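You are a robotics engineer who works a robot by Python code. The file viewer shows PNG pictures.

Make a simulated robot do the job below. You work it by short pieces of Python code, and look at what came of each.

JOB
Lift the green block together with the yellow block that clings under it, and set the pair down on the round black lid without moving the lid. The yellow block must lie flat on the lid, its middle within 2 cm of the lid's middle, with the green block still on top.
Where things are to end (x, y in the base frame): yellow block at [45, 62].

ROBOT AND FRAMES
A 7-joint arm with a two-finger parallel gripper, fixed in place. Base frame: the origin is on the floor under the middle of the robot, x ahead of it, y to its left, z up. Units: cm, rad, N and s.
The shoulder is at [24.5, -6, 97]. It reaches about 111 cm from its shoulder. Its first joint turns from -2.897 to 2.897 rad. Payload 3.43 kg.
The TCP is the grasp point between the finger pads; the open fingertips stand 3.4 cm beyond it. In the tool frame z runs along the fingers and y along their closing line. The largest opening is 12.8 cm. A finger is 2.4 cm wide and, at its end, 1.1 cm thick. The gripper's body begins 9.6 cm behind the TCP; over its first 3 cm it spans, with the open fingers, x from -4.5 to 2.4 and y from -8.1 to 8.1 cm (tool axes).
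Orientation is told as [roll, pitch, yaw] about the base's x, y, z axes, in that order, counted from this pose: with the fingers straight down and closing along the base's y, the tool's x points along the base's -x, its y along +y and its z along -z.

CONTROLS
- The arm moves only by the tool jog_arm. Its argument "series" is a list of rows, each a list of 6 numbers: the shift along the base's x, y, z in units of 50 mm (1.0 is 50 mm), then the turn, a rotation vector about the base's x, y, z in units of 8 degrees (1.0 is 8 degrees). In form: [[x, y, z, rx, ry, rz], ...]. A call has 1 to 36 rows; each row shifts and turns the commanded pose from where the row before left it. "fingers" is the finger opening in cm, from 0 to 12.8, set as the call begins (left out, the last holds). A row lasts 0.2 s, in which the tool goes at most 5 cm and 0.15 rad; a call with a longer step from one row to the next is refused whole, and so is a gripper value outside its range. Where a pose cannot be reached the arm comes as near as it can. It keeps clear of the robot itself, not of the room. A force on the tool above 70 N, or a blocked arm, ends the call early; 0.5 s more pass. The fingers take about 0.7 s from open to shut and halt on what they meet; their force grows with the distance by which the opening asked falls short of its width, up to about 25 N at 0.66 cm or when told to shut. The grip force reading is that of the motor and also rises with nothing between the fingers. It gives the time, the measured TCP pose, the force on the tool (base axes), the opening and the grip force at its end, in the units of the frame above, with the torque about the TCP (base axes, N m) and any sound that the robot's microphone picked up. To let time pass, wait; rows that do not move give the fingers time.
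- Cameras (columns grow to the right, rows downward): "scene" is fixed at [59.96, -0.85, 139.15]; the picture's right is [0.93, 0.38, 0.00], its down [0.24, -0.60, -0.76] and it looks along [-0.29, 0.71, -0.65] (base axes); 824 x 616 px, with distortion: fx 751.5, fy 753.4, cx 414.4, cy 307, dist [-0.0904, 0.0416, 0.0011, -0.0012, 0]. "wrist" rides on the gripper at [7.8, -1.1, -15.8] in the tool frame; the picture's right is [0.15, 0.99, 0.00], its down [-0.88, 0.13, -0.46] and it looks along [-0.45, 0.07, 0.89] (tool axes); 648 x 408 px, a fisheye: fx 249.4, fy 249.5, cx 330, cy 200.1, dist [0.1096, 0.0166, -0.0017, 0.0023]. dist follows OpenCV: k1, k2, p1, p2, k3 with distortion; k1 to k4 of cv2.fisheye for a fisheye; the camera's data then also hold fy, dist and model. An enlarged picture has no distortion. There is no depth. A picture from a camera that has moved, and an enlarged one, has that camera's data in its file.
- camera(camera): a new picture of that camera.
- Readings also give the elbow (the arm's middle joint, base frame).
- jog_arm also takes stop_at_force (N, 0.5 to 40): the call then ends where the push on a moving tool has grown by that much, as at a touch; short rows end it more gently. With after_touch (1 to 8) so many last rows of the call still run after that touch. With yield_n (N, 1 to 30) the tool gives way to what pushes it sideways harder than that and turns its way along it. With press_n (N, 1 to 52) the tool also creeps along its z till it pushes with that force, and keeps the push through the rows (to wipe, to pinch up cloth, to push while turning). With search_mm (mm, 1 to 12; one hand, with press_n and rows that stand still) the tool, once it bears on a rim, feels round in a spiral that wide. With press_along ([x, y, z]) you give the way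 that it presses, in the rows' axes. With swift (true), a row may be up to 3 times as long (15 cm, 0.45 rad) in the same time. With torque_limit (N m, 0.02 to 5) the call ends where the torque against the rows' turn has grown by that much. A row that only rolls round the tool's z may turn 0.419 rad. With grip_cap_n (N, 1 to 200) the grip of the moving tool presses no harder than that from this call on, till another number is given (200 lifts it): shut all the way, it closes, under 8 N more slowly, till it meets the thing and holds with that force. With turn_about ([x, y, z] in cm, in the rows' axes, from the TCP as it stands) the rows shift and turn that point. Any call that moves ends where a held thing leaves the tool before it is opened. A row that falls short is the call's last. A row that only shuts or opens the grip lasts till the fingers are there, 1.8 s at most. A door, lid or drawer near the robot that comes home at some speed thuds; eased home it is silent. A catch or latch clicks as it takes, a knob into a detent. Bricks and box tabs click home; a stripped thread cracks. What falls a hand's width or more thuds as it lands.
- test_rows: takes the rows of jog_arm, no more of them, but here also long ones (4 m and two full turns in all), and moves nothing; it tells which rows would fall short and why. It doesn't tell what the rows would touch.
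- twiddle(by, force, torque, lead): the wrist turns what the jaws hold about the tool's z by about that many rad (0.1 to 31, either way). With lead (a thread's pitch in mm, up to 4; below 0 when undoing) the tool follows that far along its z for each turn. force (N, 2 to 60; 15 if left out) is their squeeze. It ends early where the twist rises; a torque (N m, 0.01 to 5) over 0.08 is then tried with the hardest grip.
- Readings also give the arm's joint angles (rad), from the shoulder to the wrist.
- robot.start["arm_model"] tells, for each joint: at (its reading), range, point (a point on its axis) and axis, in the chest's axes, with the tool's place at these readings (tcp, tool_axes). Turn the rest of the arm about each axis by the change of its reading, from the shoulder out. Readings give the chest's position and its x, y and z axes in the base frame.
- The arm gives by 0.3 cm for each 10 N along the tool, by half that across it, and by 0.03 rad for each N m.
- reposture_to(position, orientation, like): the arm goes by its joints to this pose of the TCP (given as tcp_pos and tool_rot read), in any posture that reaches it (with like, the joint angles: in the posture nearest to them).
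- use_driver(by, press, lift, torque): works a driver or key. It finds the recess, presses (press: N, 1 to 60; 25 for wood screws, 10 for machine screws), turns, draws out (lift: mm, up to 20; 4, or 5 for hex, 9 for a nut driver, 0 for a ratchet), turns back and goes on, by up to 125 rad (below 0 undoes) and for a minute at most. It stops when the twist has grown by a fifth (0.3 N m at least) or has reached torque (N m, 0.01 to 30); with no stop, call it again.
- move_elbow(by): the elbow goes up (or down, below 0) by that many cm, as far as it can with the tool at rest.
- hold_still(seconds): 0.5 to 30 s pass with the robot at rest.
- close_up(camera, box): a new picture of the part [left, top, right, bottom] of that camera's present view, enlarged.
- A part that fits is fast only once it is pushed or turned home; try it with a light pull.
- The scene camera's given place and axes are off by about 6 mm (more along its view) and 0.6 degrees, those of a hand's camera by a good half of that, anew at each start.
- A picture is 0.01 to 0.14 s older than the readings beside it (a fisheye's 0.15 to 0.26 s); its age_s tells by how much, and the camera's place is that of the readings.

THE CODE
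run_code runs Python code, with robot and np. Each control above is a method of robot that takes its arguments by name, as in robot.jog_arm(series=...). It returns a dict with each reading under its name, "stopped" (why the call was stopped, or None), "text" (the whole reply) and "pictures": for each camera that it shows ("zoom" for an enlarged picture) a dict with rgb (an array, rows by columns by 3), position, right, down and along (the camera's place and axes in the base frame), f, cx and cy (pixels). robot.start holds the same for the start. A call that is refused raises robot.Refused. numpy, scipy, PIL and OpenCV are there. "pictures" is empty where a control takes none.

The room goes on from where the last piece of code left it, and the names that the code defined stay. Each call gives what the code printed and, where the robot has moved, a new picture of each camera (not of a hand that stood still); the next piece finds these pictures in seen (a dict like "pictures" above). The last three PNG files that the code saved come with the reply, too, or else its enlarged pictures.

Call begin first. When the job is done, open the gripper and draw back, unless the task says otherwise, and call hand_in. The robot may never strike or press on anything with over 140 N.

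Request:
begin()

```text
The code runs in /workdir/runs/start0.
t: 0.0
tcp_pos: [6.2, 51.91, 95.89]
tool_rot: [0.002, 0.002, -0.013]
ft_force: [0.5, -0.6, 0.2]
moment: [-0.02, 0.01, 0.04]
opening: 12.8
finger_force: 0.2
joint angles: [-1.478, 0.581, 0.805, 1.541, 0.86, 1.007, 1.433]
elbow: [23.99, 21.46, 133.13]
chest position: [25.9, -0.03, 96.66]
chest axes: [[0.9999, 0.0, -0.0136], [0.0, 1.0, -0.0001], [0.0136, 0.0001, 0.9999]]
at 0 s; pictures: scene, wrist
```

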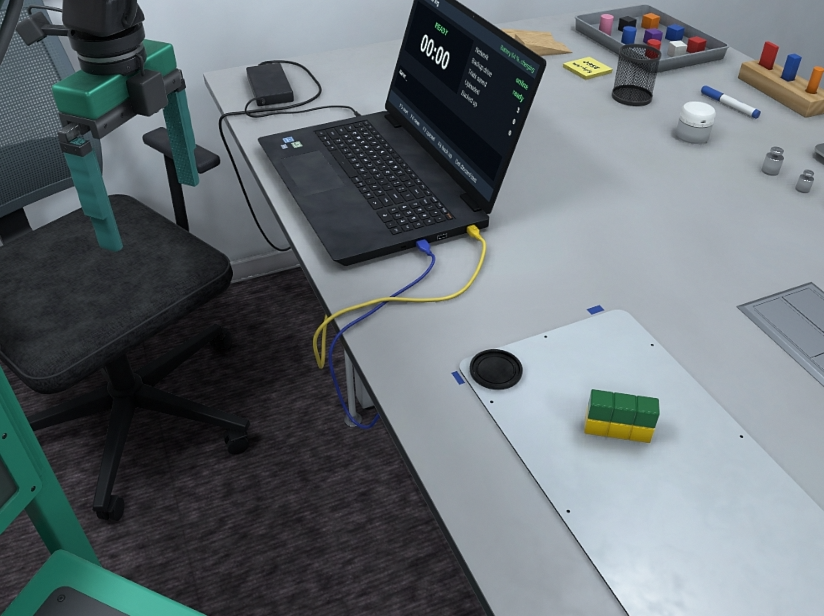

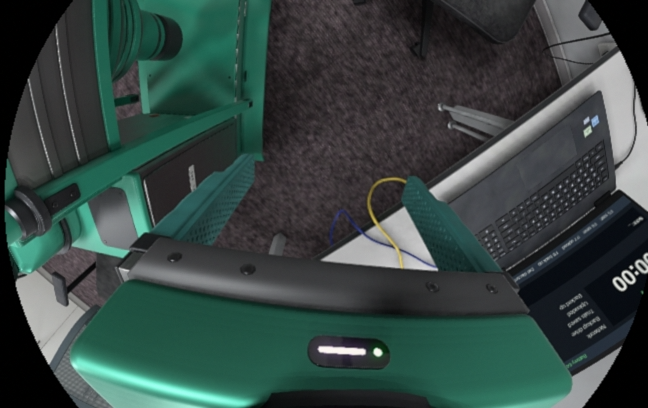

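```python
print({k:(v if k!='pictures' else None) for k,v in robot.start.items()})
for k,p in robot.start['pictures'].items():
    print(k,{a:b for a,b in p.items() if a!='rgb'})
r=robot.close_up(camera='scene',box=[560,360,690,460])
z1=r['pictures']['zoom']
print({a:b for a,b in z1.items() if a!='rgb'}, z1['rgb'].shape)
r=robot.close_up(camera='scene',box=[435,325,555,415])
z2=r['pictures']['zoom']
print({a:b for a,b in z2.items() if a!='rgb'}, z2['rgb'].shape)
```

```text
{'stopped': None, 'text': 't: 0.0\ntcp_pos: [6.2, 51.91, 95.89]\ntool_rot: [0.002, 0.002, -0.013]\nft_force: [0.5, -0.6, 0.2]\nmoment: [-0.02, 0.01, 0.04]\nopening: 12.8\nfinger_force: 0.2\njoint angles: [-1.478, 0.581, 0.805, 1.541, 0.86, 1.007, 1.433]\nelbow: [23.99, 21.46, 133.13]\nchest position: [25.9, -0.03, 96.66]\nchest axes: [[0.9999, 0.0, -0.0136], [0.0, 1.0, -0.0001], [0.0136, 0.0001, 0.9999]]', 't': 0.0, 'tcp_pos': [6.2, 51.91, 95.89], 'tool_rot': [0.002, 0.002, -0.013], 'ft_force': [0.5, -0.6, 0.2], 'moment': [-0.02, 0.01, 0.04], 'opening': 12.8, 'finger_force': 0.2, 'joint angles': [-1.478, 0.581, 0.805, 1.541, 0.86, 1.007, 1.433], 'elbow': [23.99, 21.46, 133.13], 'chest position': [25.9, -0.03, 96.66], 'chest axes': [[0.9999, 0.0, -0.0136], [0.0, 1.0, -0.0001], [0.0136, 0.0001, 0.9999]], 'pictures': None, 'arm_model': {'at': [-1.47864, 0.58119, 0.80407, 1.54095, 0.86062, 1.00705, 1.43239], 'range': [[-2.86234, 2.86234], [-1.46608, 2.05949], [-2.56563, 2.56563], [0.03491, 2.56563], [-1.46608, 1.46608], [-2.00713, 2.00713], [-3.00197, 3.00197]], 'point': [[-1.12, -6.0, -14.65], [-1.32, -6.01, 0.34], [-0.79, 1.47, 11.78], [-2.26, 21.58, 36.85], [-22.91, 44.74, 28.77], [-21.69, 51.95, 24.19], [-21.51, 51.96, 17.2]], 'axis': [[0.0136, 0.0001, -0.9999], [-0.9957, 0.092, -0.0135], [0.0392, 0.5467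, 0.8364], [-0.7516, -0.5355, 0.3852], [-0.0588, -0.5272, -0.8477], [-0.9882, 0.1511, -0.0255], [0.026, 0.0012, -0.9997]], 'slides': [False, False, False, False, False, False, False], 'tcp': [-21.04, 51.98, -0.9], 'tool_axes': [[-0.9996, 0.0133, -0.0259], [0.0133, 0.9999, 0.0015], [0.026, 0.0012, -0.9997]]}}
scene {'position': array([ 59.96,  -0.85, 139.15]), 'right': array([0.9264, 0.3765, 0.    ]), 'down': array([ 0.243 , -0.5979, -0.7638]), 'along': array([-0.2876,  0.7076, -0.6454]), 'f': 751.5, 'cx': 414.4, 'cy': 307.0, 'fy': 753.4, 'dist': array([-0.0904,  0.0416,  0.0011, -0.0012,  0.    ]), 'model': 'radial', 'age_s': 0.13}
wrist {'position': array([ -1.65,  50.84, 111.81]), 'right': array([-1.322e-01,  9.912e-01, -2.000e-04]), 'down': array([0.8823, 0.1177, 0.4559]), 'along': array([ 0.4519,  0.0602, -0.89  ]), 'f': 249.4, 'cx': 330.0, 'cy': 200.1, 'fy': 249.5, 'dist': array([ 0.1096,  0.0166, -0.0017,  0.0023]), 'model': 'fisheye', 'age_s': 0.208}
{'position': array([ 59.96,  -0.85, 139.15]), 'right': array([0.9264, 0.3765, 0.    ]), 'down': array([ 0.243 , -0.5979, -0.7638]), 'along': array([-0.2876,  0.7076, -0.6454]), 'f': 4527.4, 'cx': -872.2, 'cy': -319.6, 'age_s': 0.13} (613, 824, 3)
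{'position': array([ 59.96,  -0.85, 139.15]), 'right': array([0.9264, 0.3765, 0.    ]), 'down': array([ 0.243 , -0.5979, -0.7638]), 'along': array([-0.2876,  0.7076, -0.6454]), 'f': 5104.9, 'cx': -138.2, 'cy': -122.3, 'age_s': 0.13} (613, 824, 3)
at 0 s; pictures: 002_zoom.png, 003_zoom.png
```

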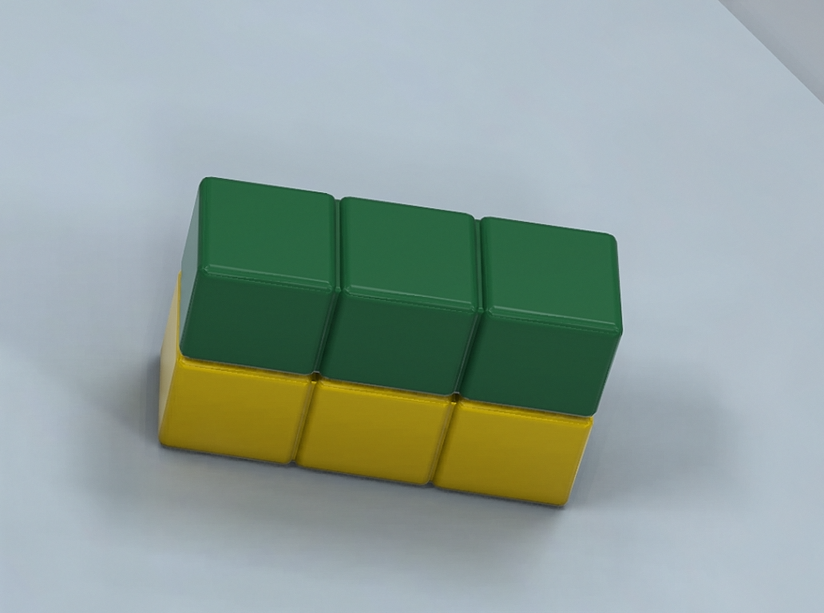

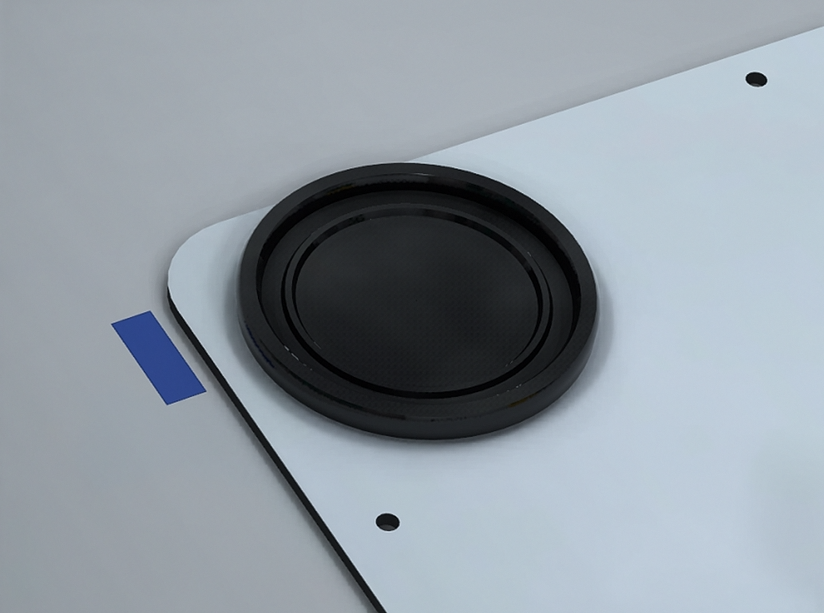

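```python
import cv2
from scipy.spatial.transform import Rotation as Rot
np.set_printoptions(precision=3,suppress=True)
def ray(p,u,v):
    m=p.get('model')
    fx=p['f'];fy=p.get('fy',fx)
    K=np.array([[fx,0,p['cx']],[0,fy,p['cy']],[0,0,1.]])
    pt=np.array([[[u,v]]],float)
    if m=='radial': x,y=cv2.undistortPoints(pt,K,np.array(p['dist'],float))[0,0]
    elif m=='fisheye': x,y=cv2.fisheye.undistortPoints(pt,K,np.array(p['dist'],float))[0,0]
    else: x,y=(u-p['cx'])/fx,(v-p['cy'])/fy
    d=x*np.array(p['right'])+y*np.array(p['down'])+np.array(p['along'])
    return np.array(p['position'],float),d/np.linalg.norm(d)
def onz(p,u,v,z):
    o,d=ray(p,u,v); return o+d*(z-o[2])/d[2]
def proj(p,P):
    P=np.atleast_2d(np.array(P,float))-np.array(p['position'])
    C=np.stack([P@np.array(p['right']),P@np.array(p['down']),P@np.array(p['along'])],1)
    m=p.get('model');fx=p['f'];fy=p.get('fy',fx)
    K=np.array([[fx,0,p['cx']],[0,fy,p['cy']],[0,0,1.]])
    if m=='radial': return cv2.projectPoints(C,np.zeros(3),np.zeros(3),K,np.array(p['dist'],float))[0][:,0]
    if m=='fisheye': return cv2.fisheye.projectPoints(C[None],np.zeros(3),np.zeros(3),K,np.array(p['dist'],float))[0][0]
    return np.stack([C[:,0]/C[:,2]*fx+p['cx'],C[:,1]/C[:,2]*fy+p['cy']],1)
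for z in [70,72,74,75,76,77,78,80]:
    print(z,onz(z2,418,292,z),np.linalg.norm(onz(z2,239,292,z)-onz(z2,598,292,z)))
for z in [78,79,80,81,82]:
    c=[onz(z1,*q,z) for q in [(201,175),(620,234),(625,337),(197,274)]]
    print(z,np.mean(c,0),[round(np.linalg.norm(c[i]-c[(i+1)%4]),2) for i in range(4)],np.degrees(np.arctan2(*(c[2]-c[3])[[1,0]])))
for z in [73,74,75,76]:
    print(z,onz(z1,158,446,z),onz(z1,567,508,z))
```

```text
70 [43.641 67.587 70.   ] 6.874403878374636
72 [44.113 65.608 72.   ] 6.675578025059389
74 [44.585 63.629 74.   ] 6.476752171744147
75 [44.821 62.639 75.   ] 6.377339245086524
76 [45.057 61.649 76.   ] 6.277926318428903
77 [45.293 60.659 77.   ] 6.178513391771276
78 [45.529 59.67  78.   ] 6.079100465113658
80 [46.001 57.69  80.   ] 5.88027461179841
78 [60.406 59.986 78.   ] [np.float64(7.54), np.float64(2.55), np.float64(7.53), np.float64(2.51)] 10.547935722507754
79 [60.399 58.991 79.   ] [np.float64(7.42), np.float64(2.51), np.float64(7.4), np.float64(2.47)] 10.547935722507802
80 [60.392 57.996 80.   ] [np.float64(7.29), np.float64(2.46), np.float64(7.28), np.float64(2.43)] 10.547935722507853
81 [60.384 57.001 81.   ] [np.float64(7.17), np.float64(2.42), np.float64(7.16), np.float64(2.39)] 10.547935722507859
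82 [60.377 56.006 82.   ] [np.float64(7.05), np.float64(2.38), np.float64(7.03), np.float64(2.35)] 10.547935722507741
73 [56.91  58.263 73.   ] [64.284 59.652 73.   ]
74 [56.957 57.369 74.   ] [64.218 58.737 74.   ]
75 [57.003 56.476 75.   ] [64.153 57.822 75.   ]
76 [57.049 55.582 76.   ] [64.088 56.908 76.   ]
at 0 s; pictures: none, as the robot has not moved
```

```python
S=robot.start['pictures']['scene']
for n,q,z in [('lap near',(340,264),76),('lap hinge',(490,218),76),('cable',(470,285),75),('cable2',(320,330),75)]:
    print(n,onz(S,*q,z))
state=dict(robot.start)
def Rof(rot): return Rot.from_euler('xyz',rot)
def rows_to(pos,rot,cur=None,step=3.0,astep=0.1,smooth=True,nmin=1):
    cur=cur or state
    d=np.array(pos,float)-np.array(cur['tcp_pos'])
    rv=(Rof(rot)*Rof(cur['tool_rot']).inv()).as_rotvec()
    k=1.6 if smooth else 1
    n=int(max(nmin,np.ceil(k*np.linalg.norm(d)/step),np.ceil(k*np.linalg.norm(rv)/astep)))
    s=np.linspace(0,1,n+1)
    if smooth: s=(1-np.cos(np.pi*s))/2
    return [list(map(float,np.r_[d*w/5,rv*w/np.radians(8)])) for w in np.diff(s)]
rows=rows_to([55,56,96],[0,0,0.184],step=3.5)
print(len(rows))
print(robot.test_rows(series=rows)['text'])
r=robot.close_up(camera='scene',box=[20,60,260,270])
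```

```text
lap near [18.687 73.079 76.   ]
lap hinge [34.591 92.061 76.   ]
cable [36.681 76.673 75.   ]
cable2 [21.909 60.736 75.   ]
23
every row is in reach
at 0 s; pictures: scene, wrist, 005_zoom.png
```

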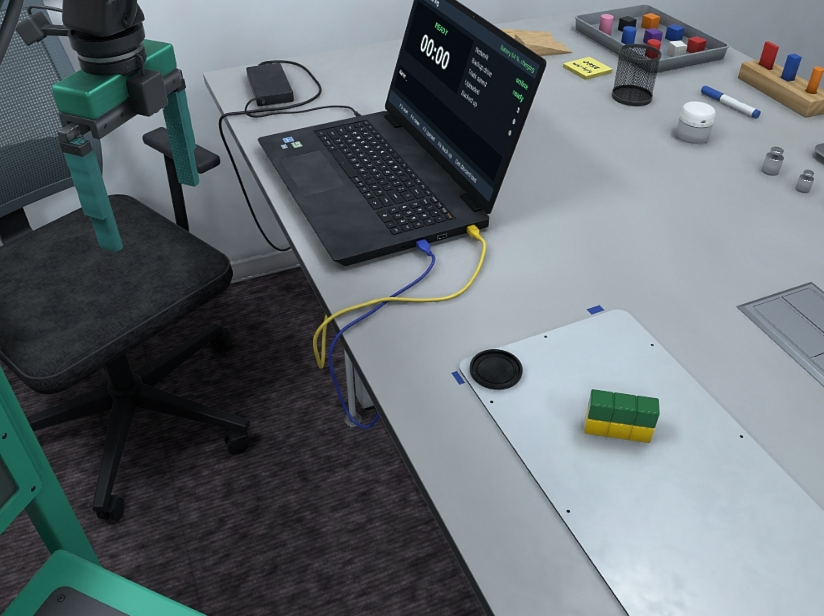

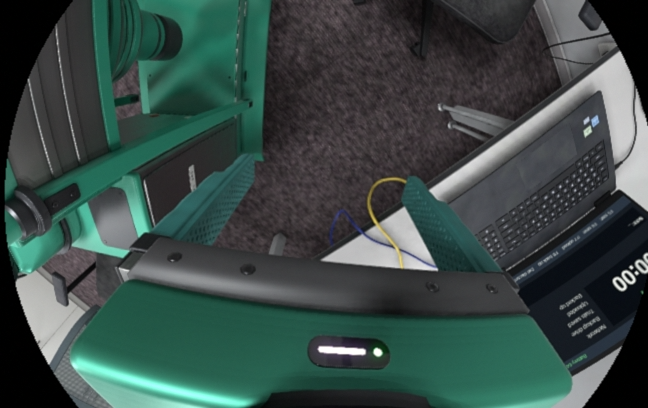

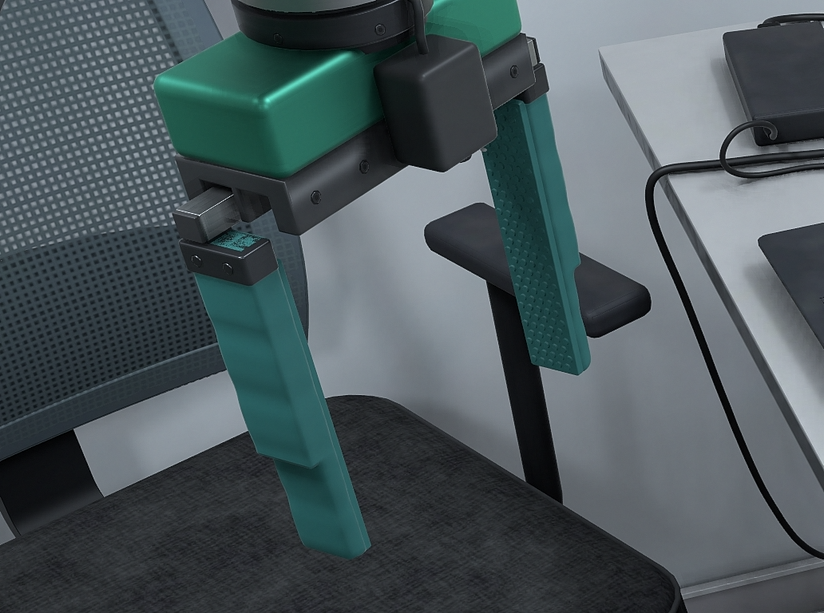

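```python
def go(pos,rot,fingers=None,**kw):
    global state
    rk={k:kw.pop(k) for k in ['step','astep','smooth','nmin'] if k in kw}
    rows=rows_to(pos,rot,**rk)
    for i in range(0,len(rows),36):
        a=dict(series=rows[i:i+36],**kw)
        if fingers is not None: a['fingers']=fingers
        state=robot.jog_arm(**a)
        if state['stopped']: break
    print(state['text'],state['stopped'])
    return state
go([52,56,96],[0,0,0.184],step=3.5)
```

```text
t: 5.5
tcp_pos: [51.61, 56.0, 95.91]
tool_rot: [0.001, -0.001, 0.18]
ft_force: [-0.2, -0.2, 1.0]
moment: [-0.01, -0.02, 0.02]
opening: 12.8
finger_force: 0.0
joint angles: [-1.025, 0.609, 0.368, 1.344, 0.574, 1.155, 0.616]
elbow: [38.61, 19.79, 132.33]
joints allow a turn about the tool's z of: [2.967, -4.887]
chest position: [25.91, -0.02, 96.66]
chest axes: [[0.9999, 0.0, -0.0137], [0.0, 1.0, -0.0001], [0.0137, 0.0001, 0.9999]] None
at 5 s; pictures: scene, wrist
```

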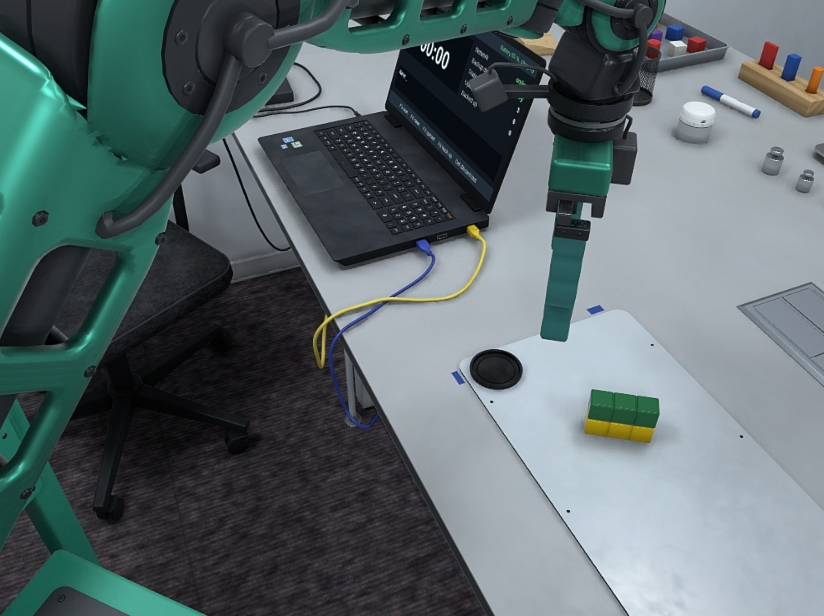

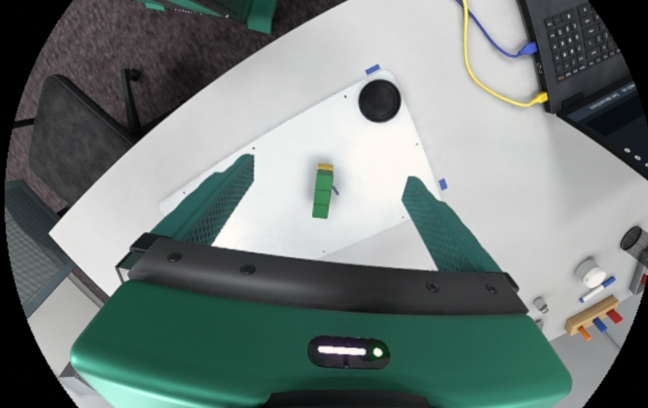

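```python
w1=robot.close_up(camera='wrist',box=[275,155,375,225])['pictures']['zoom']
w2=robot.close_up(camera='wrist',box=[330,65,430,135])['pictures']['zoom']
for w in (w1,w2): print({a:b for a,b in w.items() if a!='rgb'}, w['rgb'].shape)
```

```text
{'position': array([ 44.28,  53.78, 111.82]), 'right': array([-0.321,  0.947,  0.001]), 'down': array([0.844, 0.286, 0.454]), 'along': array([ 0.43 ,  0.146, -0.891]), 'f': 1588.6, 'cx': 356.8, 'cy': 389.9, 'age_s': 0.202} (648, 648, 3)
{'position': array([ 44.28,  53.78, 111.82]), 'right': array([-0.321,  0.947,  0.001]), 'down': array([0.844, 0.286, 0.454]), 'along': array([ 0.43 ,  0.146, -0.891]), 'f': 1453.3, 'cx': -0.2, 'cy': 953.7, 'age_s': 0.202} (648, 648, 3)
at 5 s; pictures: 009_zoom.png, 010_zoom.png
```

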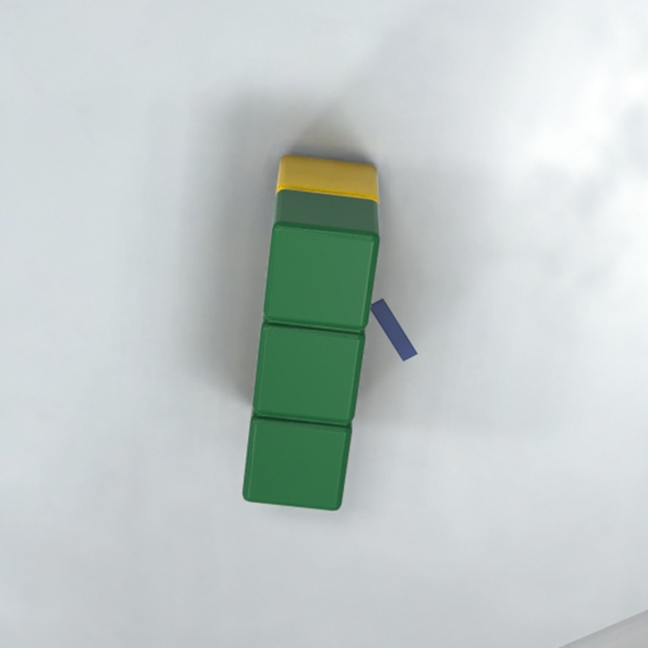

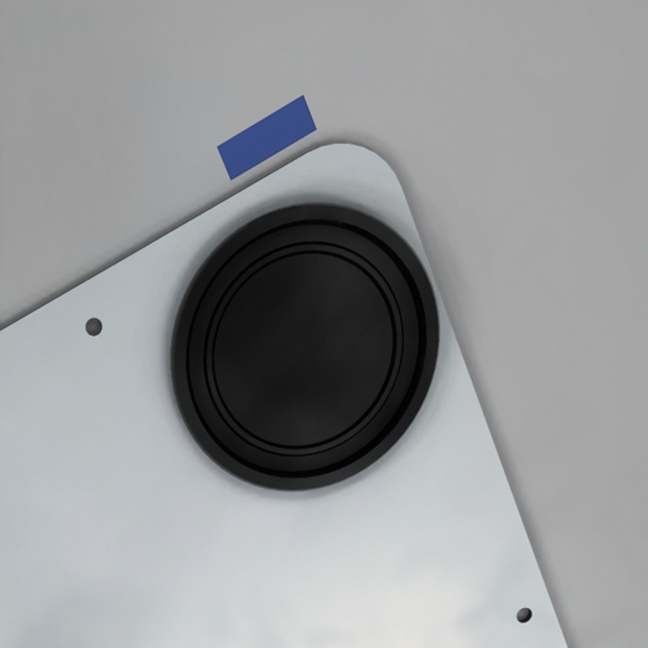

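```python
def tri(*obs):
    A=np.zeros((3,3));b=np.zeros(3);L=[]
    for p,u,v in obs:
        o,d=ray(p,u,v);M=np.eye(3)-np.outer(d,d);A+=M;b+=M@o;L.append((o,M))
    X=np.linalg.solve(A,b)
    return X,[round(float(np.linalg.norm(M@(X-o))),2) for o,M in L]
print('hole1',tri((z2,387.5,522),(w2,94,326.5)))
print('hole2',tri((z2,756,79),(w2,524,615)))
print('lid rim',tri((z2,418,290),(w2,307,346)))
for a,b in [((201,175),(380,234)),((620,234),(341,511)),((625,337),(242,501)),((197,274),(272,223))]:
    print(tri((z1,*a),(w1,*b)))
print('bottom', tri((z1,158,446),(w1,281,154)))
```

```text
hole1 (array([45.94 , 56.646, 75.511]), [0.17, 0.17])
hole2 (array([48.83 , 69.123, 75.914]), [0.35, 0.35])
lid rim (array([44.844, 61.332, 76.265]), [0.28, 0.28])
(array([56.313, 58.446, 79.814]), [0.33, 0.33])
(array([63.471, 59.985, 79.507]), [0.42, 0.42])
(array([63.936, 57.64 , 79.467]), [0.37, 0.37])
(array([56.785, 56.138, 79.769]), [0.28, 0.28])
bottom (array([56.774, 56.131, 75.176]), [0.28, 0.28])
at 5 s; pictures: none, as the robot has not moved
```

```python
go([60.2,58.0,88],[0,0,0.19],fingers=6.0,step=2.5)
w3=robot.close_up(camera='wrist',box=[260,110,400,240])['pictures']['zoom']
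z3=robot.close_up(camera='scene',box=[550,320,710,460])['pictures']['zoom']
for w in (w3,z3): print({a:b for a,b in w.items() if a!='rgb'}, w['rgb'].shape)
```

```text
t: 7.3
tcp_pos: [60.17, 58.2, 88.15]
tool_rot: [-0.001, -0.001, 0.194]
ft_force: [0.1, 0.3, -0.4]
moment: [-0.01, -0.04, 0.01]
opening: 6.0
finger_force: 0.1
joint angles: [-0.981, 0.785, 0.29, 1.211, 0.506, 1.108, 0.532]
elbow: [42.95, 23.96, 126.02]
joints allow a turn about the tool's z of: [3.142, -4.887]
chest position: [25.91, -0.02, 96.65]
chest axes: [[0.9999, 0.0, -0.0138], [0.0, 1.0, -0.0001], [0.0138, 0.0001, 0.9999]] None
{'position': array([ 52.78,  55.52, 104.07]), 'right': array([-0.336,  0.942, -0.001]), 'down': array([0.839, 0.299, 0.455]), 'along': array([ 0.429,  0.152, -0.89 ]), 'f': 1100.5, 'cx': 323.8, 'cy': 442.3, 'age_s': 0.2} (648, 648, 3)
{'position': array([ 59.96,  -0.85, 139.15]), 'right': array([0.926, 0.377, 0.   ]), 'down': array([ 0.243, -0.598, -0.764]), 'along': array([-0.288,  0.708, -0.645]), 'f': 3242.3, 'cx': -530.8, 'cy': -55.9, 'age_s': 0.122} (613, 824, 3)
at 7 s; pictures: scene, wrist, 012_zoom.png, 013_zoom.png
```

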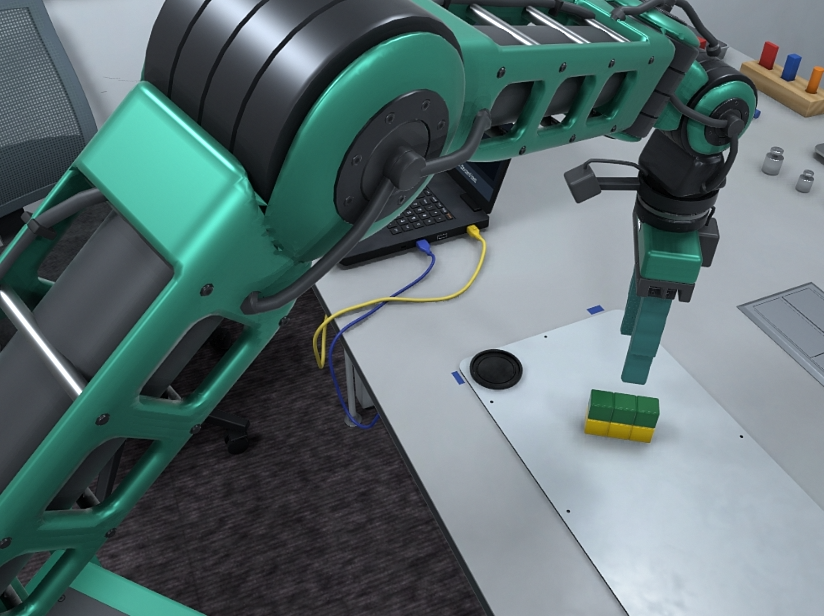

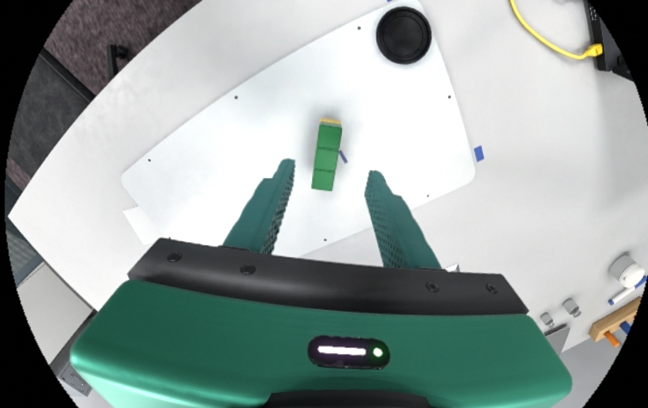

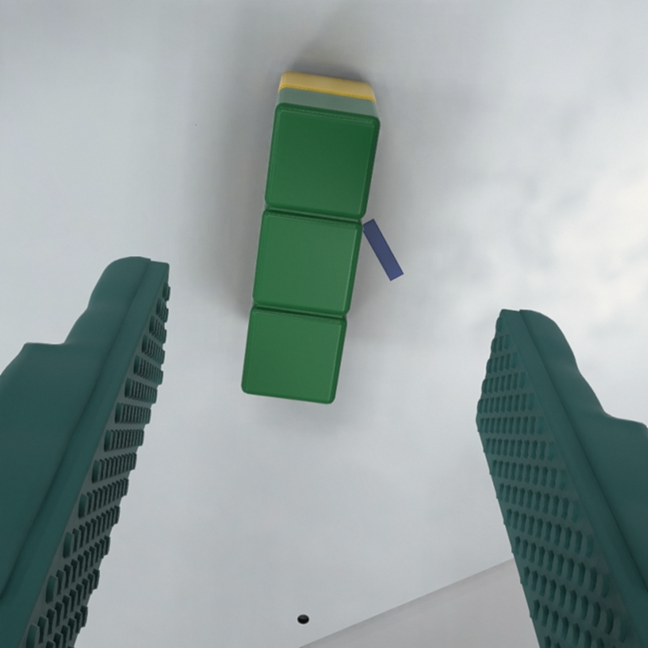

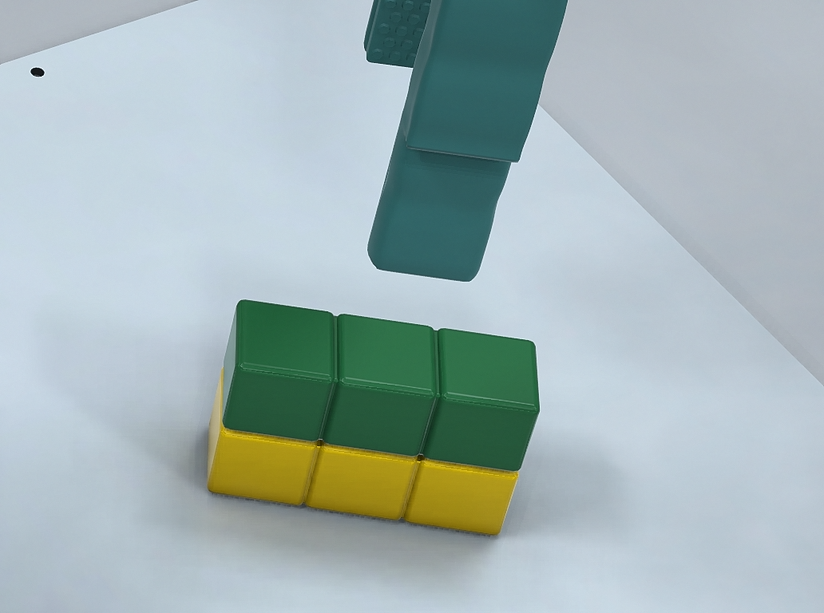

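```python
R0=np.diag([-1.,1,-1])
def T(st,pt): return np.array(st['tcp_pos'])+Rof(st['tool_rot']).as_matrix()@R0@np.array(pt,float)
st3=dict(state)
for pt in [(1.2,-3,3.4),(1.2,3,3.4),(-1.2,-3,3.4),(-1.2,3,3.4),(1.2,-4.1,3.4),(-1.2,-4.1,3.4)]:
    P=T(st3,pt);print(pt,P,proj(w3,P),proj(z3,P))
A=[((380,234),(381,117)),((341,511),(333,405)),((242,501),(240,392)),((272,223),(275,101))]
for a,b in A: print(tri((w1,*a),(w3,*b)))
print('tape',tri((w1,417,353),(w3,403.5,273)),tri((w1,404,361),(w3,390,280.5)),tri((w1,383,299),(w3,374,219)))
for z in (79.5,80):
    c=np.array([onz(w3,*b,z) for a,b in A]);print(z,c.mean(0),[round(float(np.linalg.norm(c[i]-c[(i+1)%4])),2) for i in range(4)],np.arctan2(*(c[1]+c[2]-c[0]-c[3])[[1,0]]))
```

```text
(1.2, -3, 3.4) [59.575 55.022 84.752] [[173.272 263.913]] [[366.107 293.238]]
(1.2, 3, 3.4) [58.418 60.91  84.746] [[495.691 309.887]] [[361.997 118.09 ]]
(-1.2, -3, 3.4) [61.93  55.485 84.754] [[162.465 383.212]] [[473.005 307.689]]
(-1.2, 3, 3.4) [60.773 61.372 84.748] [[468.927 424.627]] [[462.777 130.937]]
(1.2, -4.1, 3.4) [59.787 53.943 84.753] [[112.737 255.281]] [[366.914 327.662]]
(-1.2, -4.1, 3.4) [62.142 54.406 84.755] [[104.995 375.446]] [[475.016 342.441]]
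(array([57.141, 58.636, 76.695]), [0.1, 0.1])
(array([65.141, 60.307, 75.907]), [0.12, 0.12])
(array([65.277, 57.658, 76.64 ]), [0.12, 0.12])
(array([57.563, 56.097, 77.088]), [0.11, 0.11])
tape (array([62.218, 61.592, 71.189]), [0.09, 0.09]) (array([62.595, 61.313, 71.149]), [0.11, 0.11]) (array([60.868, 60.093, 71.404]), [0.09, 0.09])
79.5 [60.362 57.776 79.5  ] [7.0, 2.31, 6.99, 2.33] 0.1976813899776463
80 [60.208 57.73  80.   ] [6.86, 2.26, 6.84, 2.28] 0.19768138997764514
at 7 s; pictures: none, as the robot has not moved
```

```python
def zoomat(cam,P,half):
    p=robot.camera(camera=cam)['pictures'][cam]
    u,v=proj(p,P)[0]
    H,W=p['rgb'].shape[:2]
    b=[int(max(0,u-half)),int(max(0,v-half)),int(min(W,u+half)),int(min(H,v+half))]
    return robot.close_up(camera=cam,box=b)['pictures']['zoom']
w3l=zoomat('wrist',[45,62,73.5],50)
go([54,66,87],[0,0,0.19],fingers=6.0,step=2.5)
st4=dict(state)
w4=zoomat('wrist',[60.8,58,76],55)
w4l=zoomat('wrist',[45,62,73.5],55)
```

```text
t: 9.2
tcp_pos: [54.14, 65.79, 86.95]
tool_rot: [-0.002, -0.001, 0.187]
ft_force: [0.2, 0.5, -0.2]
moment: [-0.03, -0.02, -0.02]
opening: 6.0
finger_force: 0.1
joint angles: [-1.159, 0.911, 0.222, 0.986, 0.553, 1.201, 0.586]
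elbow: [39.03, 29.56, 121.83]
joints allow a turn about the tool's z of: [3.316, -5.236]
chest position: [25.91, -0.02, 96.66]
chest axes: [[0.9999, 0.0, -0.0137], [0.0, 1.0, -0.0001], [0.0137, 0.0001, 0.9999]] None
at 9 s; pictures: scene, wrist, 016_zoom.png, 019_zoom.png, 021_zoom.png
```

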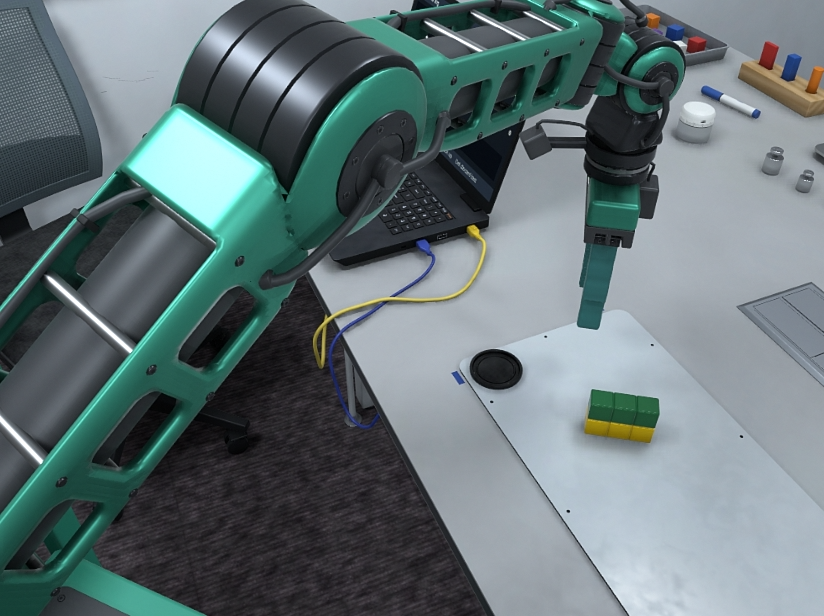

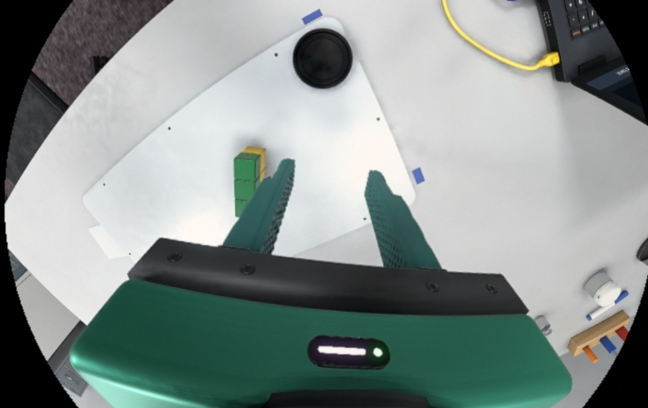

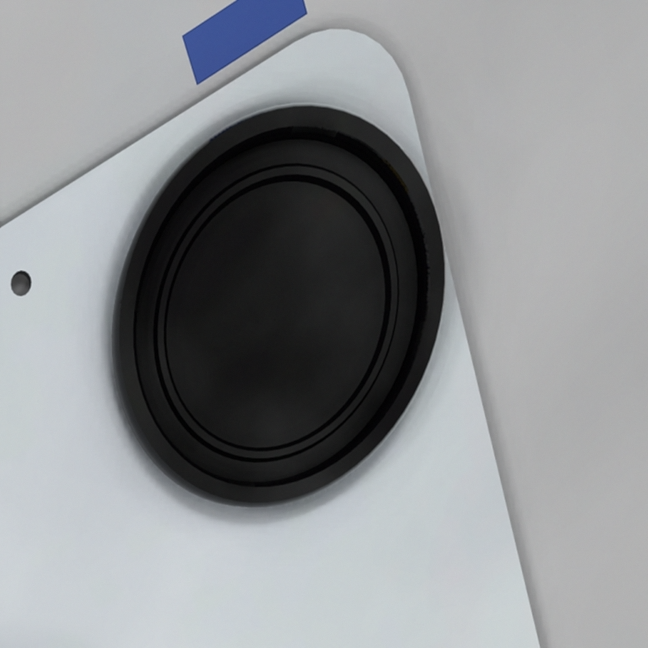

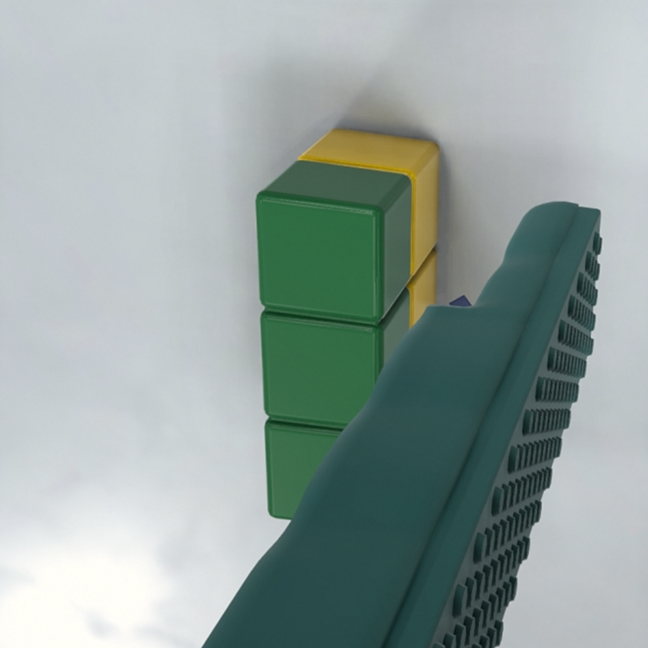

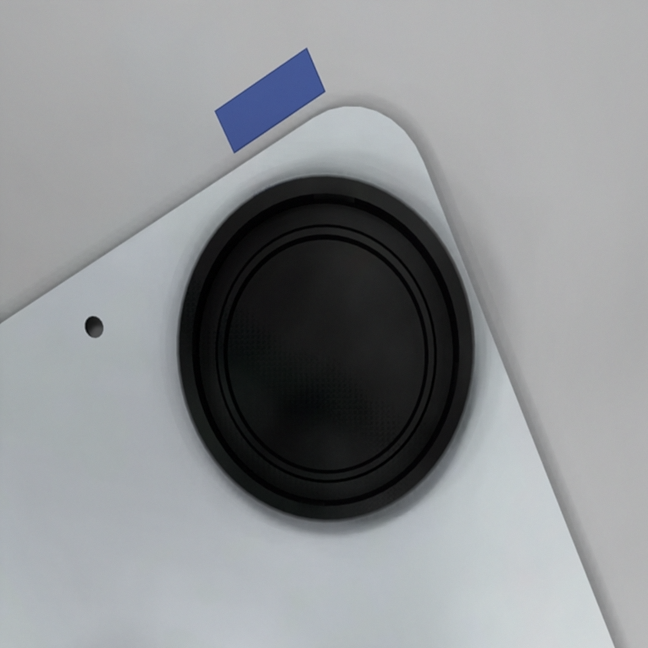

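```python
print('g corner -x +y',tri((w1,380,234),(w3,381,117),(w4,383,206)),tri((w3,381,117),(w4,383,206)))
print('g corner -x -y',tri((w1,272,223),(w3,275,101),(w4,256,191)),tri((w3,275,101),(w4,256,191)))
print('g corner +x -y',tri((w1,242,501),(w3,240,392),(w4,269,517)),tri((w3,240,392),(w4,269,517)))
print('y bottom -x +y',tri((w1,378,164),(w3,372,81),(w4,440,141)))
print('y bottom -x -y',tri((w1,281,154),(w3,282,70),(w4,334,127)))
print('tape',tri((w1,383,299),(w3,374,219),(w4,465,295)))
print('hole',tri((w2,94,326.5),(w3l,21,283),(w4l,94,326.5)))
print('tape corner',tri((w2,231,180),(w3l,197,84),(w4l,234,153)),tri((w2,217,147),(w3l,183,36),(w4l,215,111)))
print('lid inner',tri((w2,304,349),(w3l,276,314),(w4l,326,354)))
```

```text
g corner -x +y (array([56.934, 58.508, 77.582]), [0.16, 0.1, 0.06]) (array([57.025, 58.45 , 77.486]), [0.0, 0.0])
g corner -x -y (array([57.442, 56.069, 77.604]), [0.14, 0.1, 0.05]) (array([57.54 , 55.995, 77.45 ]), [0.02, 0.02])
g corner +x -y (array([64.655, 57.542, 77.888]), [0.17, 0.13, 0.06]) (array([64.853, 57.475, 77.686]), [0.02, 0.02])
y bottom -x +y (array([56.91 , 58.495, 72.758]), [0.18, 0.11, 0.08])
y bottom -x -y (array([57.494, 56.074, 72.548]), [0.15, 0.1, 0.05])
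tape (array([60.468, 59.885, 72.744]), [0.18, 0.1, 0.08])
hole (array([46.003, 56.729, 72.32 ]), [0.15, 0.09, 0.06])
tape corner (array([41.869, 58.777, 71.881]), [0.13, 0.08, 0.06]) (array([41.321, 58.193, 71.886]), [0.12, 0.07, 0.05])
lid inner (array([44.786, 61.871, 72.541]), [0.14, 0.08, 0.08])
at 9 s; pictures: none, as the robot has not moved
```

```python
c=np.array([onz(w3,*b,77.55) for a,b in A]);G=c.mean(0);yaw=np.arctan2(*(c[1]+c[2]-c[0]-c[3])[[1,0]])
print(G,yaw,[round(float(np.linalg.norm(c[i]-c[(i+1)%4])),2) for i in range(4)])
go([G[0],G[1],86],[0,0,yaw],fingers=6.0,step=2.5)
go([G[0],G[1],81.8],[0,0,yaw],fingers=6.0,step=1.2,stop_at_force=5)
w5=robot.close_up(camera='wrist',box=[260,110,400,240])['pictures']['zoom']
z5=robot.close_up(camera='scene',box=[560,360,690,460])['pictures']['zoom']
```

```text
[60.964 57.955 77.55 ] 0.19768138997764625 [7.56, 2.49, 7.54, 2.51]
t: 11.1
tcp_pos: [60.95, 58.0, 86.16]
tool_rot: [0.0, -0.001, 0.2]
ft_force: [-0.9, 0.0, 0.1]
moment: [-0.01, 0.0, -0.02]
opening: 6.0
finger_force: 0.1
joint angles: [-0.963, 0.806, 0.298, 1.229, 0.492, 1.072, 0.534]
elbow: [43.73, 23.94, 125.77]
joints allow a turn about the tool's z of: [3.142, -4.887]
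chest position: [25.91, -0.02, 96.66]
chest axes: [[0.9999, 0.0, -0.0137], [0.0, 1.0, -0.0001], [0.0137, 0.0001, 0.9999]] None
t: 13.4
tcp_pos: [60.82, 57.93, 81.79]
tool_rot: [-0.002, -0.001, 0.2]
ft_force: [-0.4, -0.2, 0.3]
moment: [-0.01, -0.04, 0.0]
opening: 6.0
finger_force: 0.0
joint angles: [-0.946, 0.848, 0.323, 1.271, 0.478, 0.991, 0.555]
elbow: [45.09, 24.53, 124.16]
joints allow a turn about the tool's z of: [3.142, -4.712]
chest position: [25.91, -0.02, 96.66]
chest axes: [[0.9999, 0.0, -0.0137], [0.0, 1.0, -0.0001], [0.0137, 0.0001, 0.9999]] None
at 13 s; pictures: scene, wrist, 025_zoom.png, 026_zoom.png
```

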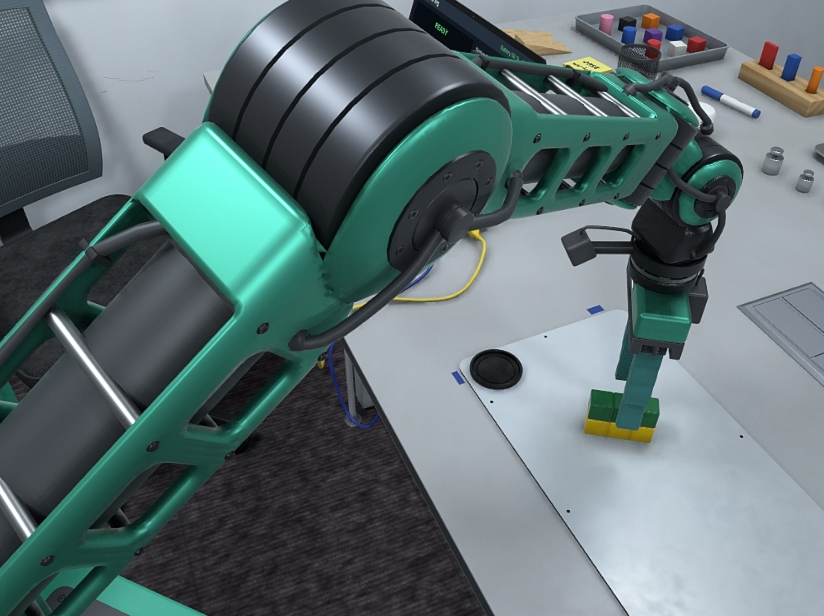

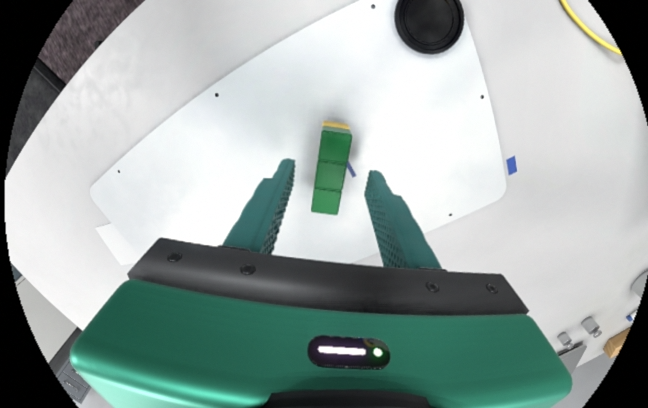

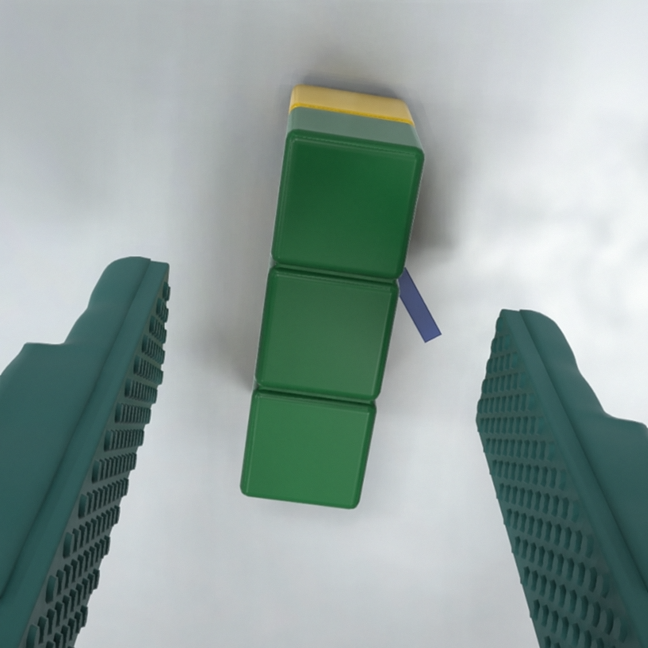

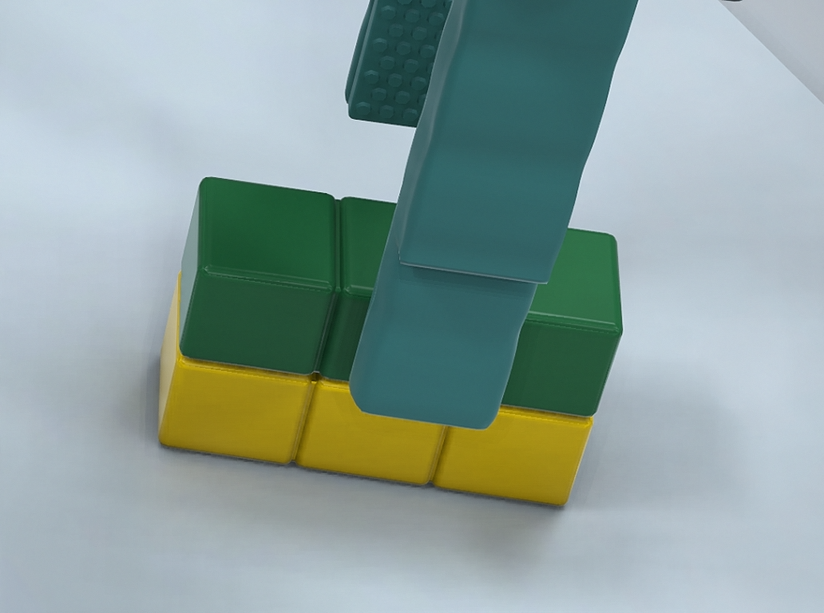

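```python
st5=dict(state)
B=[(425,148),(359,510),(239,494),(287,127)]
print(tri((w5,*B[0]),(w4,383,206)),tri((w5,*B[3]),(w4,256,191)),tri((w5,*B[2]),(w4,269,517)))
for z in (77.5,78):
    c=np.array([onz(w5,*b,z) for b in B]);print(z,c.mean(0),[round(float(np.linalg.norm(c[i]-c[(i+1)%4])),2) for i in range(4)],np.arctan2(*(c[1]+c[2]-c[0]-c[3])[[1,0]]))
go([60.85,57.93,79.6],[0,0,0.198],fingers=6.0,step=0.8,stop_at_force=4)
state=robot.jog_arm(series=[[0]*6]*3,fingers=3.6);print(state['text'])
w6=robot.close_up(camera='wrist',box=[260,110,400,240])['pictures']['zoom']
z6=robot.close_up(camera='scene',box=[560,360,690,460])['pictures']['zoom']
```

```text
(array([56.993, 58.444, 77.515]), [0.02, 0.02]) (array([57.517, 55.985, 77.454]), [0.04, 0.04]) (array([64.958, 57.46 , 77.575]), [0.01, 0.01])
77.5 [60.994 57.965 77.5  ] [7.69, 2.57, 7.68, 2.52] 0.201005135727871
78 [60.808 57.897 78.   ] [7.5, 2.51, 7.49, 2.46] 0.20100513572787176
t: 15.1
tcp_pos: [60.92, 57.98, 79.4]
tool_rot: [0.0, -0.001, 0.2]
ft_force: [0.8, 0.7, -0.1]
moment: [-0.03, 0.01, -0.02]
opening: 6.0
finger_force: 0.1
joint angles: [-0.942, 0.876, 0.328, 1.276, 0.469, 0.958, 0.562]
elbow: [45.36, 25.3, 122.89]
joints allow a turn about the tool's z of: [2.967, -4.712]
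chest position: [25.91, -0.02, 96.66]
chest axes: [[0.9999, 0.0, -0.0137], [0.0, 1.0, -0.0001], [0.0137, 0.0001, 0.9999]] None
t: 16.3
tcp_pos: [61.0, 58.02, 79.45]
tool_rot: [0.008, 0.002, 0.199]
ft_force: [0.1, 0.8, 0.3]
mean force: [-0.27, 0.2, -0.1]
moment: [-0.02, 0.0, 0.03]
opening: 3.61
finger_force: 0.0
joint angles: [-0.932, 0.873, 0.339, 1.286, 0.464, 0.948, 0.565]
elbow: [45.79, 24.79, 123.24]
joints allow a turn about the tool's z of: [2.967, -4.712]
chest position: [25.91, -0.02, 96.65]
chest axes: [[0.9999, 0.0, -0.0137], [0.0, 1.0, -0.0001], [0.0137, 0.0001, 0.9999]]
at 16 s; pictures: scene, wrist, 030_zoom.png, 031_zoom.png
```

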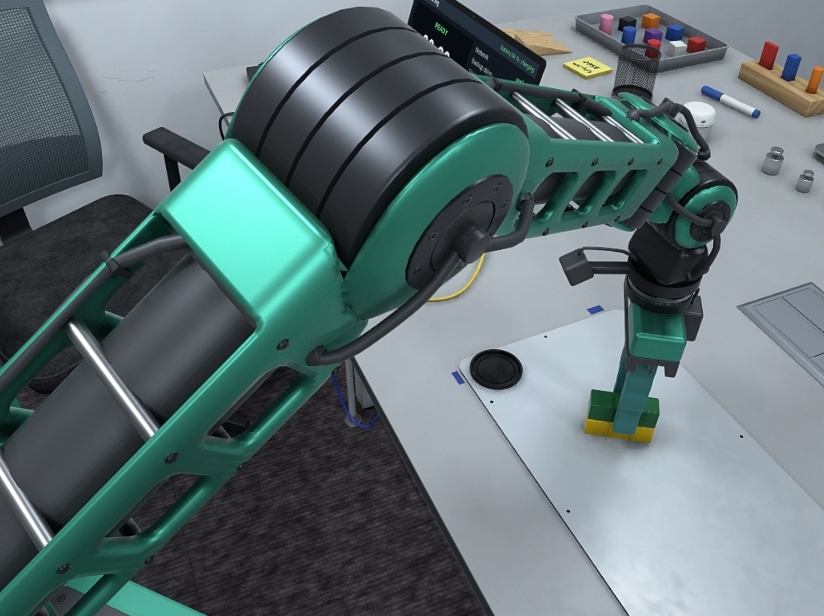

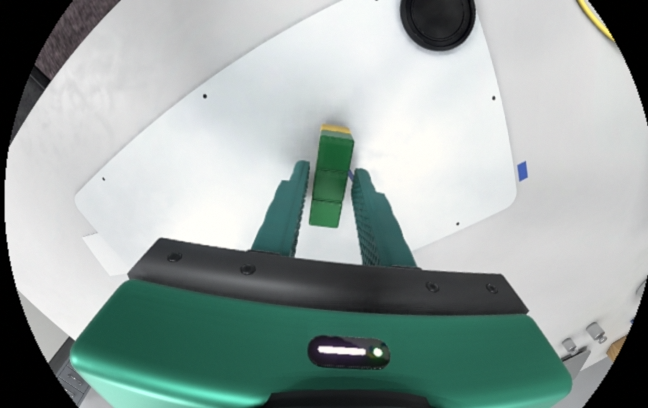

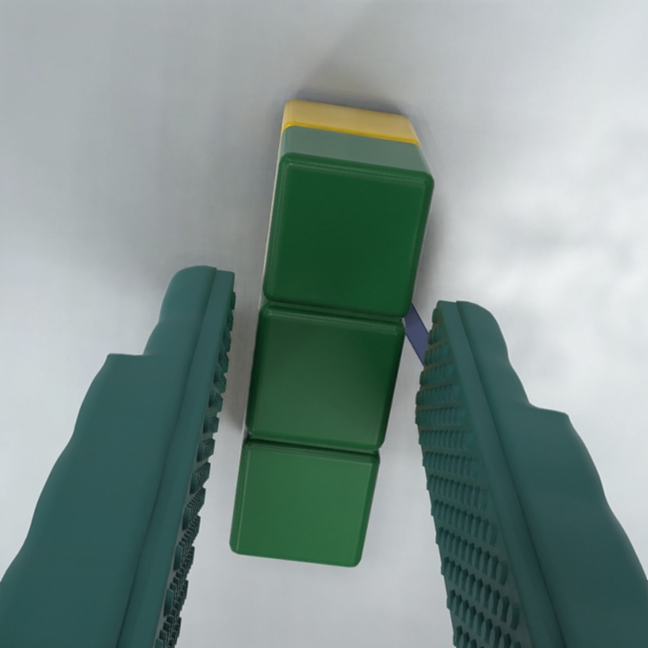

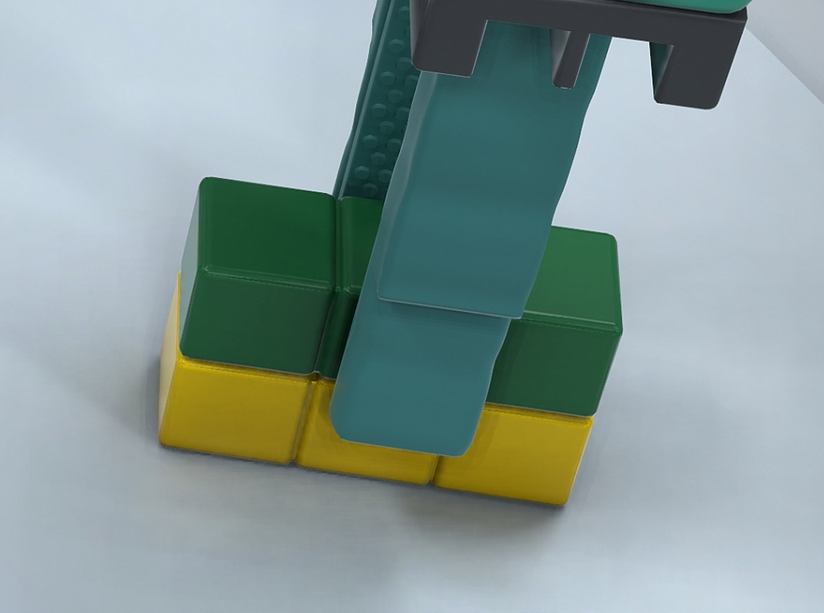

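```python
go([60.85,57.95,79.65],[0,0,0.2],step=0.5,nmin=3)
state=robot.jog_arm(series=[[0]*6]*8,fingers=0,grip_cap_n=15);print(state['text'])
st7=dict(state)
w7=robot.close_up(camera='wrist',box=[260,110,400,240])['pictures']['zoom']
z7=robot.close_up(camera='scene',box=[560,360,690,460])['pictures']['zoom']
```

```text
t: 17.4
tcp_pos: [60.81, 57.95, 79.76]
tool_rot: [0.0, -0.001, 0.199]
ft_force: [-0.9, -0.4, 0.4]
moment: [0.01, -0.01, -0.04]
opening: 3.61
finger_force: 0.0
joint angles: [-0.941, 0.871, 0.332, 1.283, 0.469, 0.956, 0.564]
elbow: [45.45, 25.14, 123.44]
joints allow a turn about the tool's z of: [2.967, -4.712]
chest position: [25.91, -0.02, 96.65]
chest axes: [[0.9999, 0.0, -0.0137], [0.0, 1.0, -0.0001], [0.0137, 0.0001, 0.9999]] None
t: 19.7
tcp_pos: [60.84, 58.01, 79.71]
tool_rot: [-0.006, 0.001, 0.198]
ft_force: [-0.6, -0.1, 0.1]
mean force: [-0.18, 0.03, -0.03]
moment: [-0.02, -0.01, -0.01]
opening: 2.41
finger_force: 14.1
joint angles: [-0.946, 0.874, 0.325, 1.272, 0.473, 0.969, 0.56]
elbow: [45.38, 25.36, 123.05]
joints allow a turn about the tool's z of: [2.967, -4.712]
chest position: [25.91, -0.02, 96.65]
chest axes: [[0.9999, 0.0, -0.0137], [0.0, 1.0, -0.0001], [0.0137, 0.0001, 0.9999]]
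at 20 s; pictures: scene, wrist, 035_zoom.png, 036_zoom.png
```

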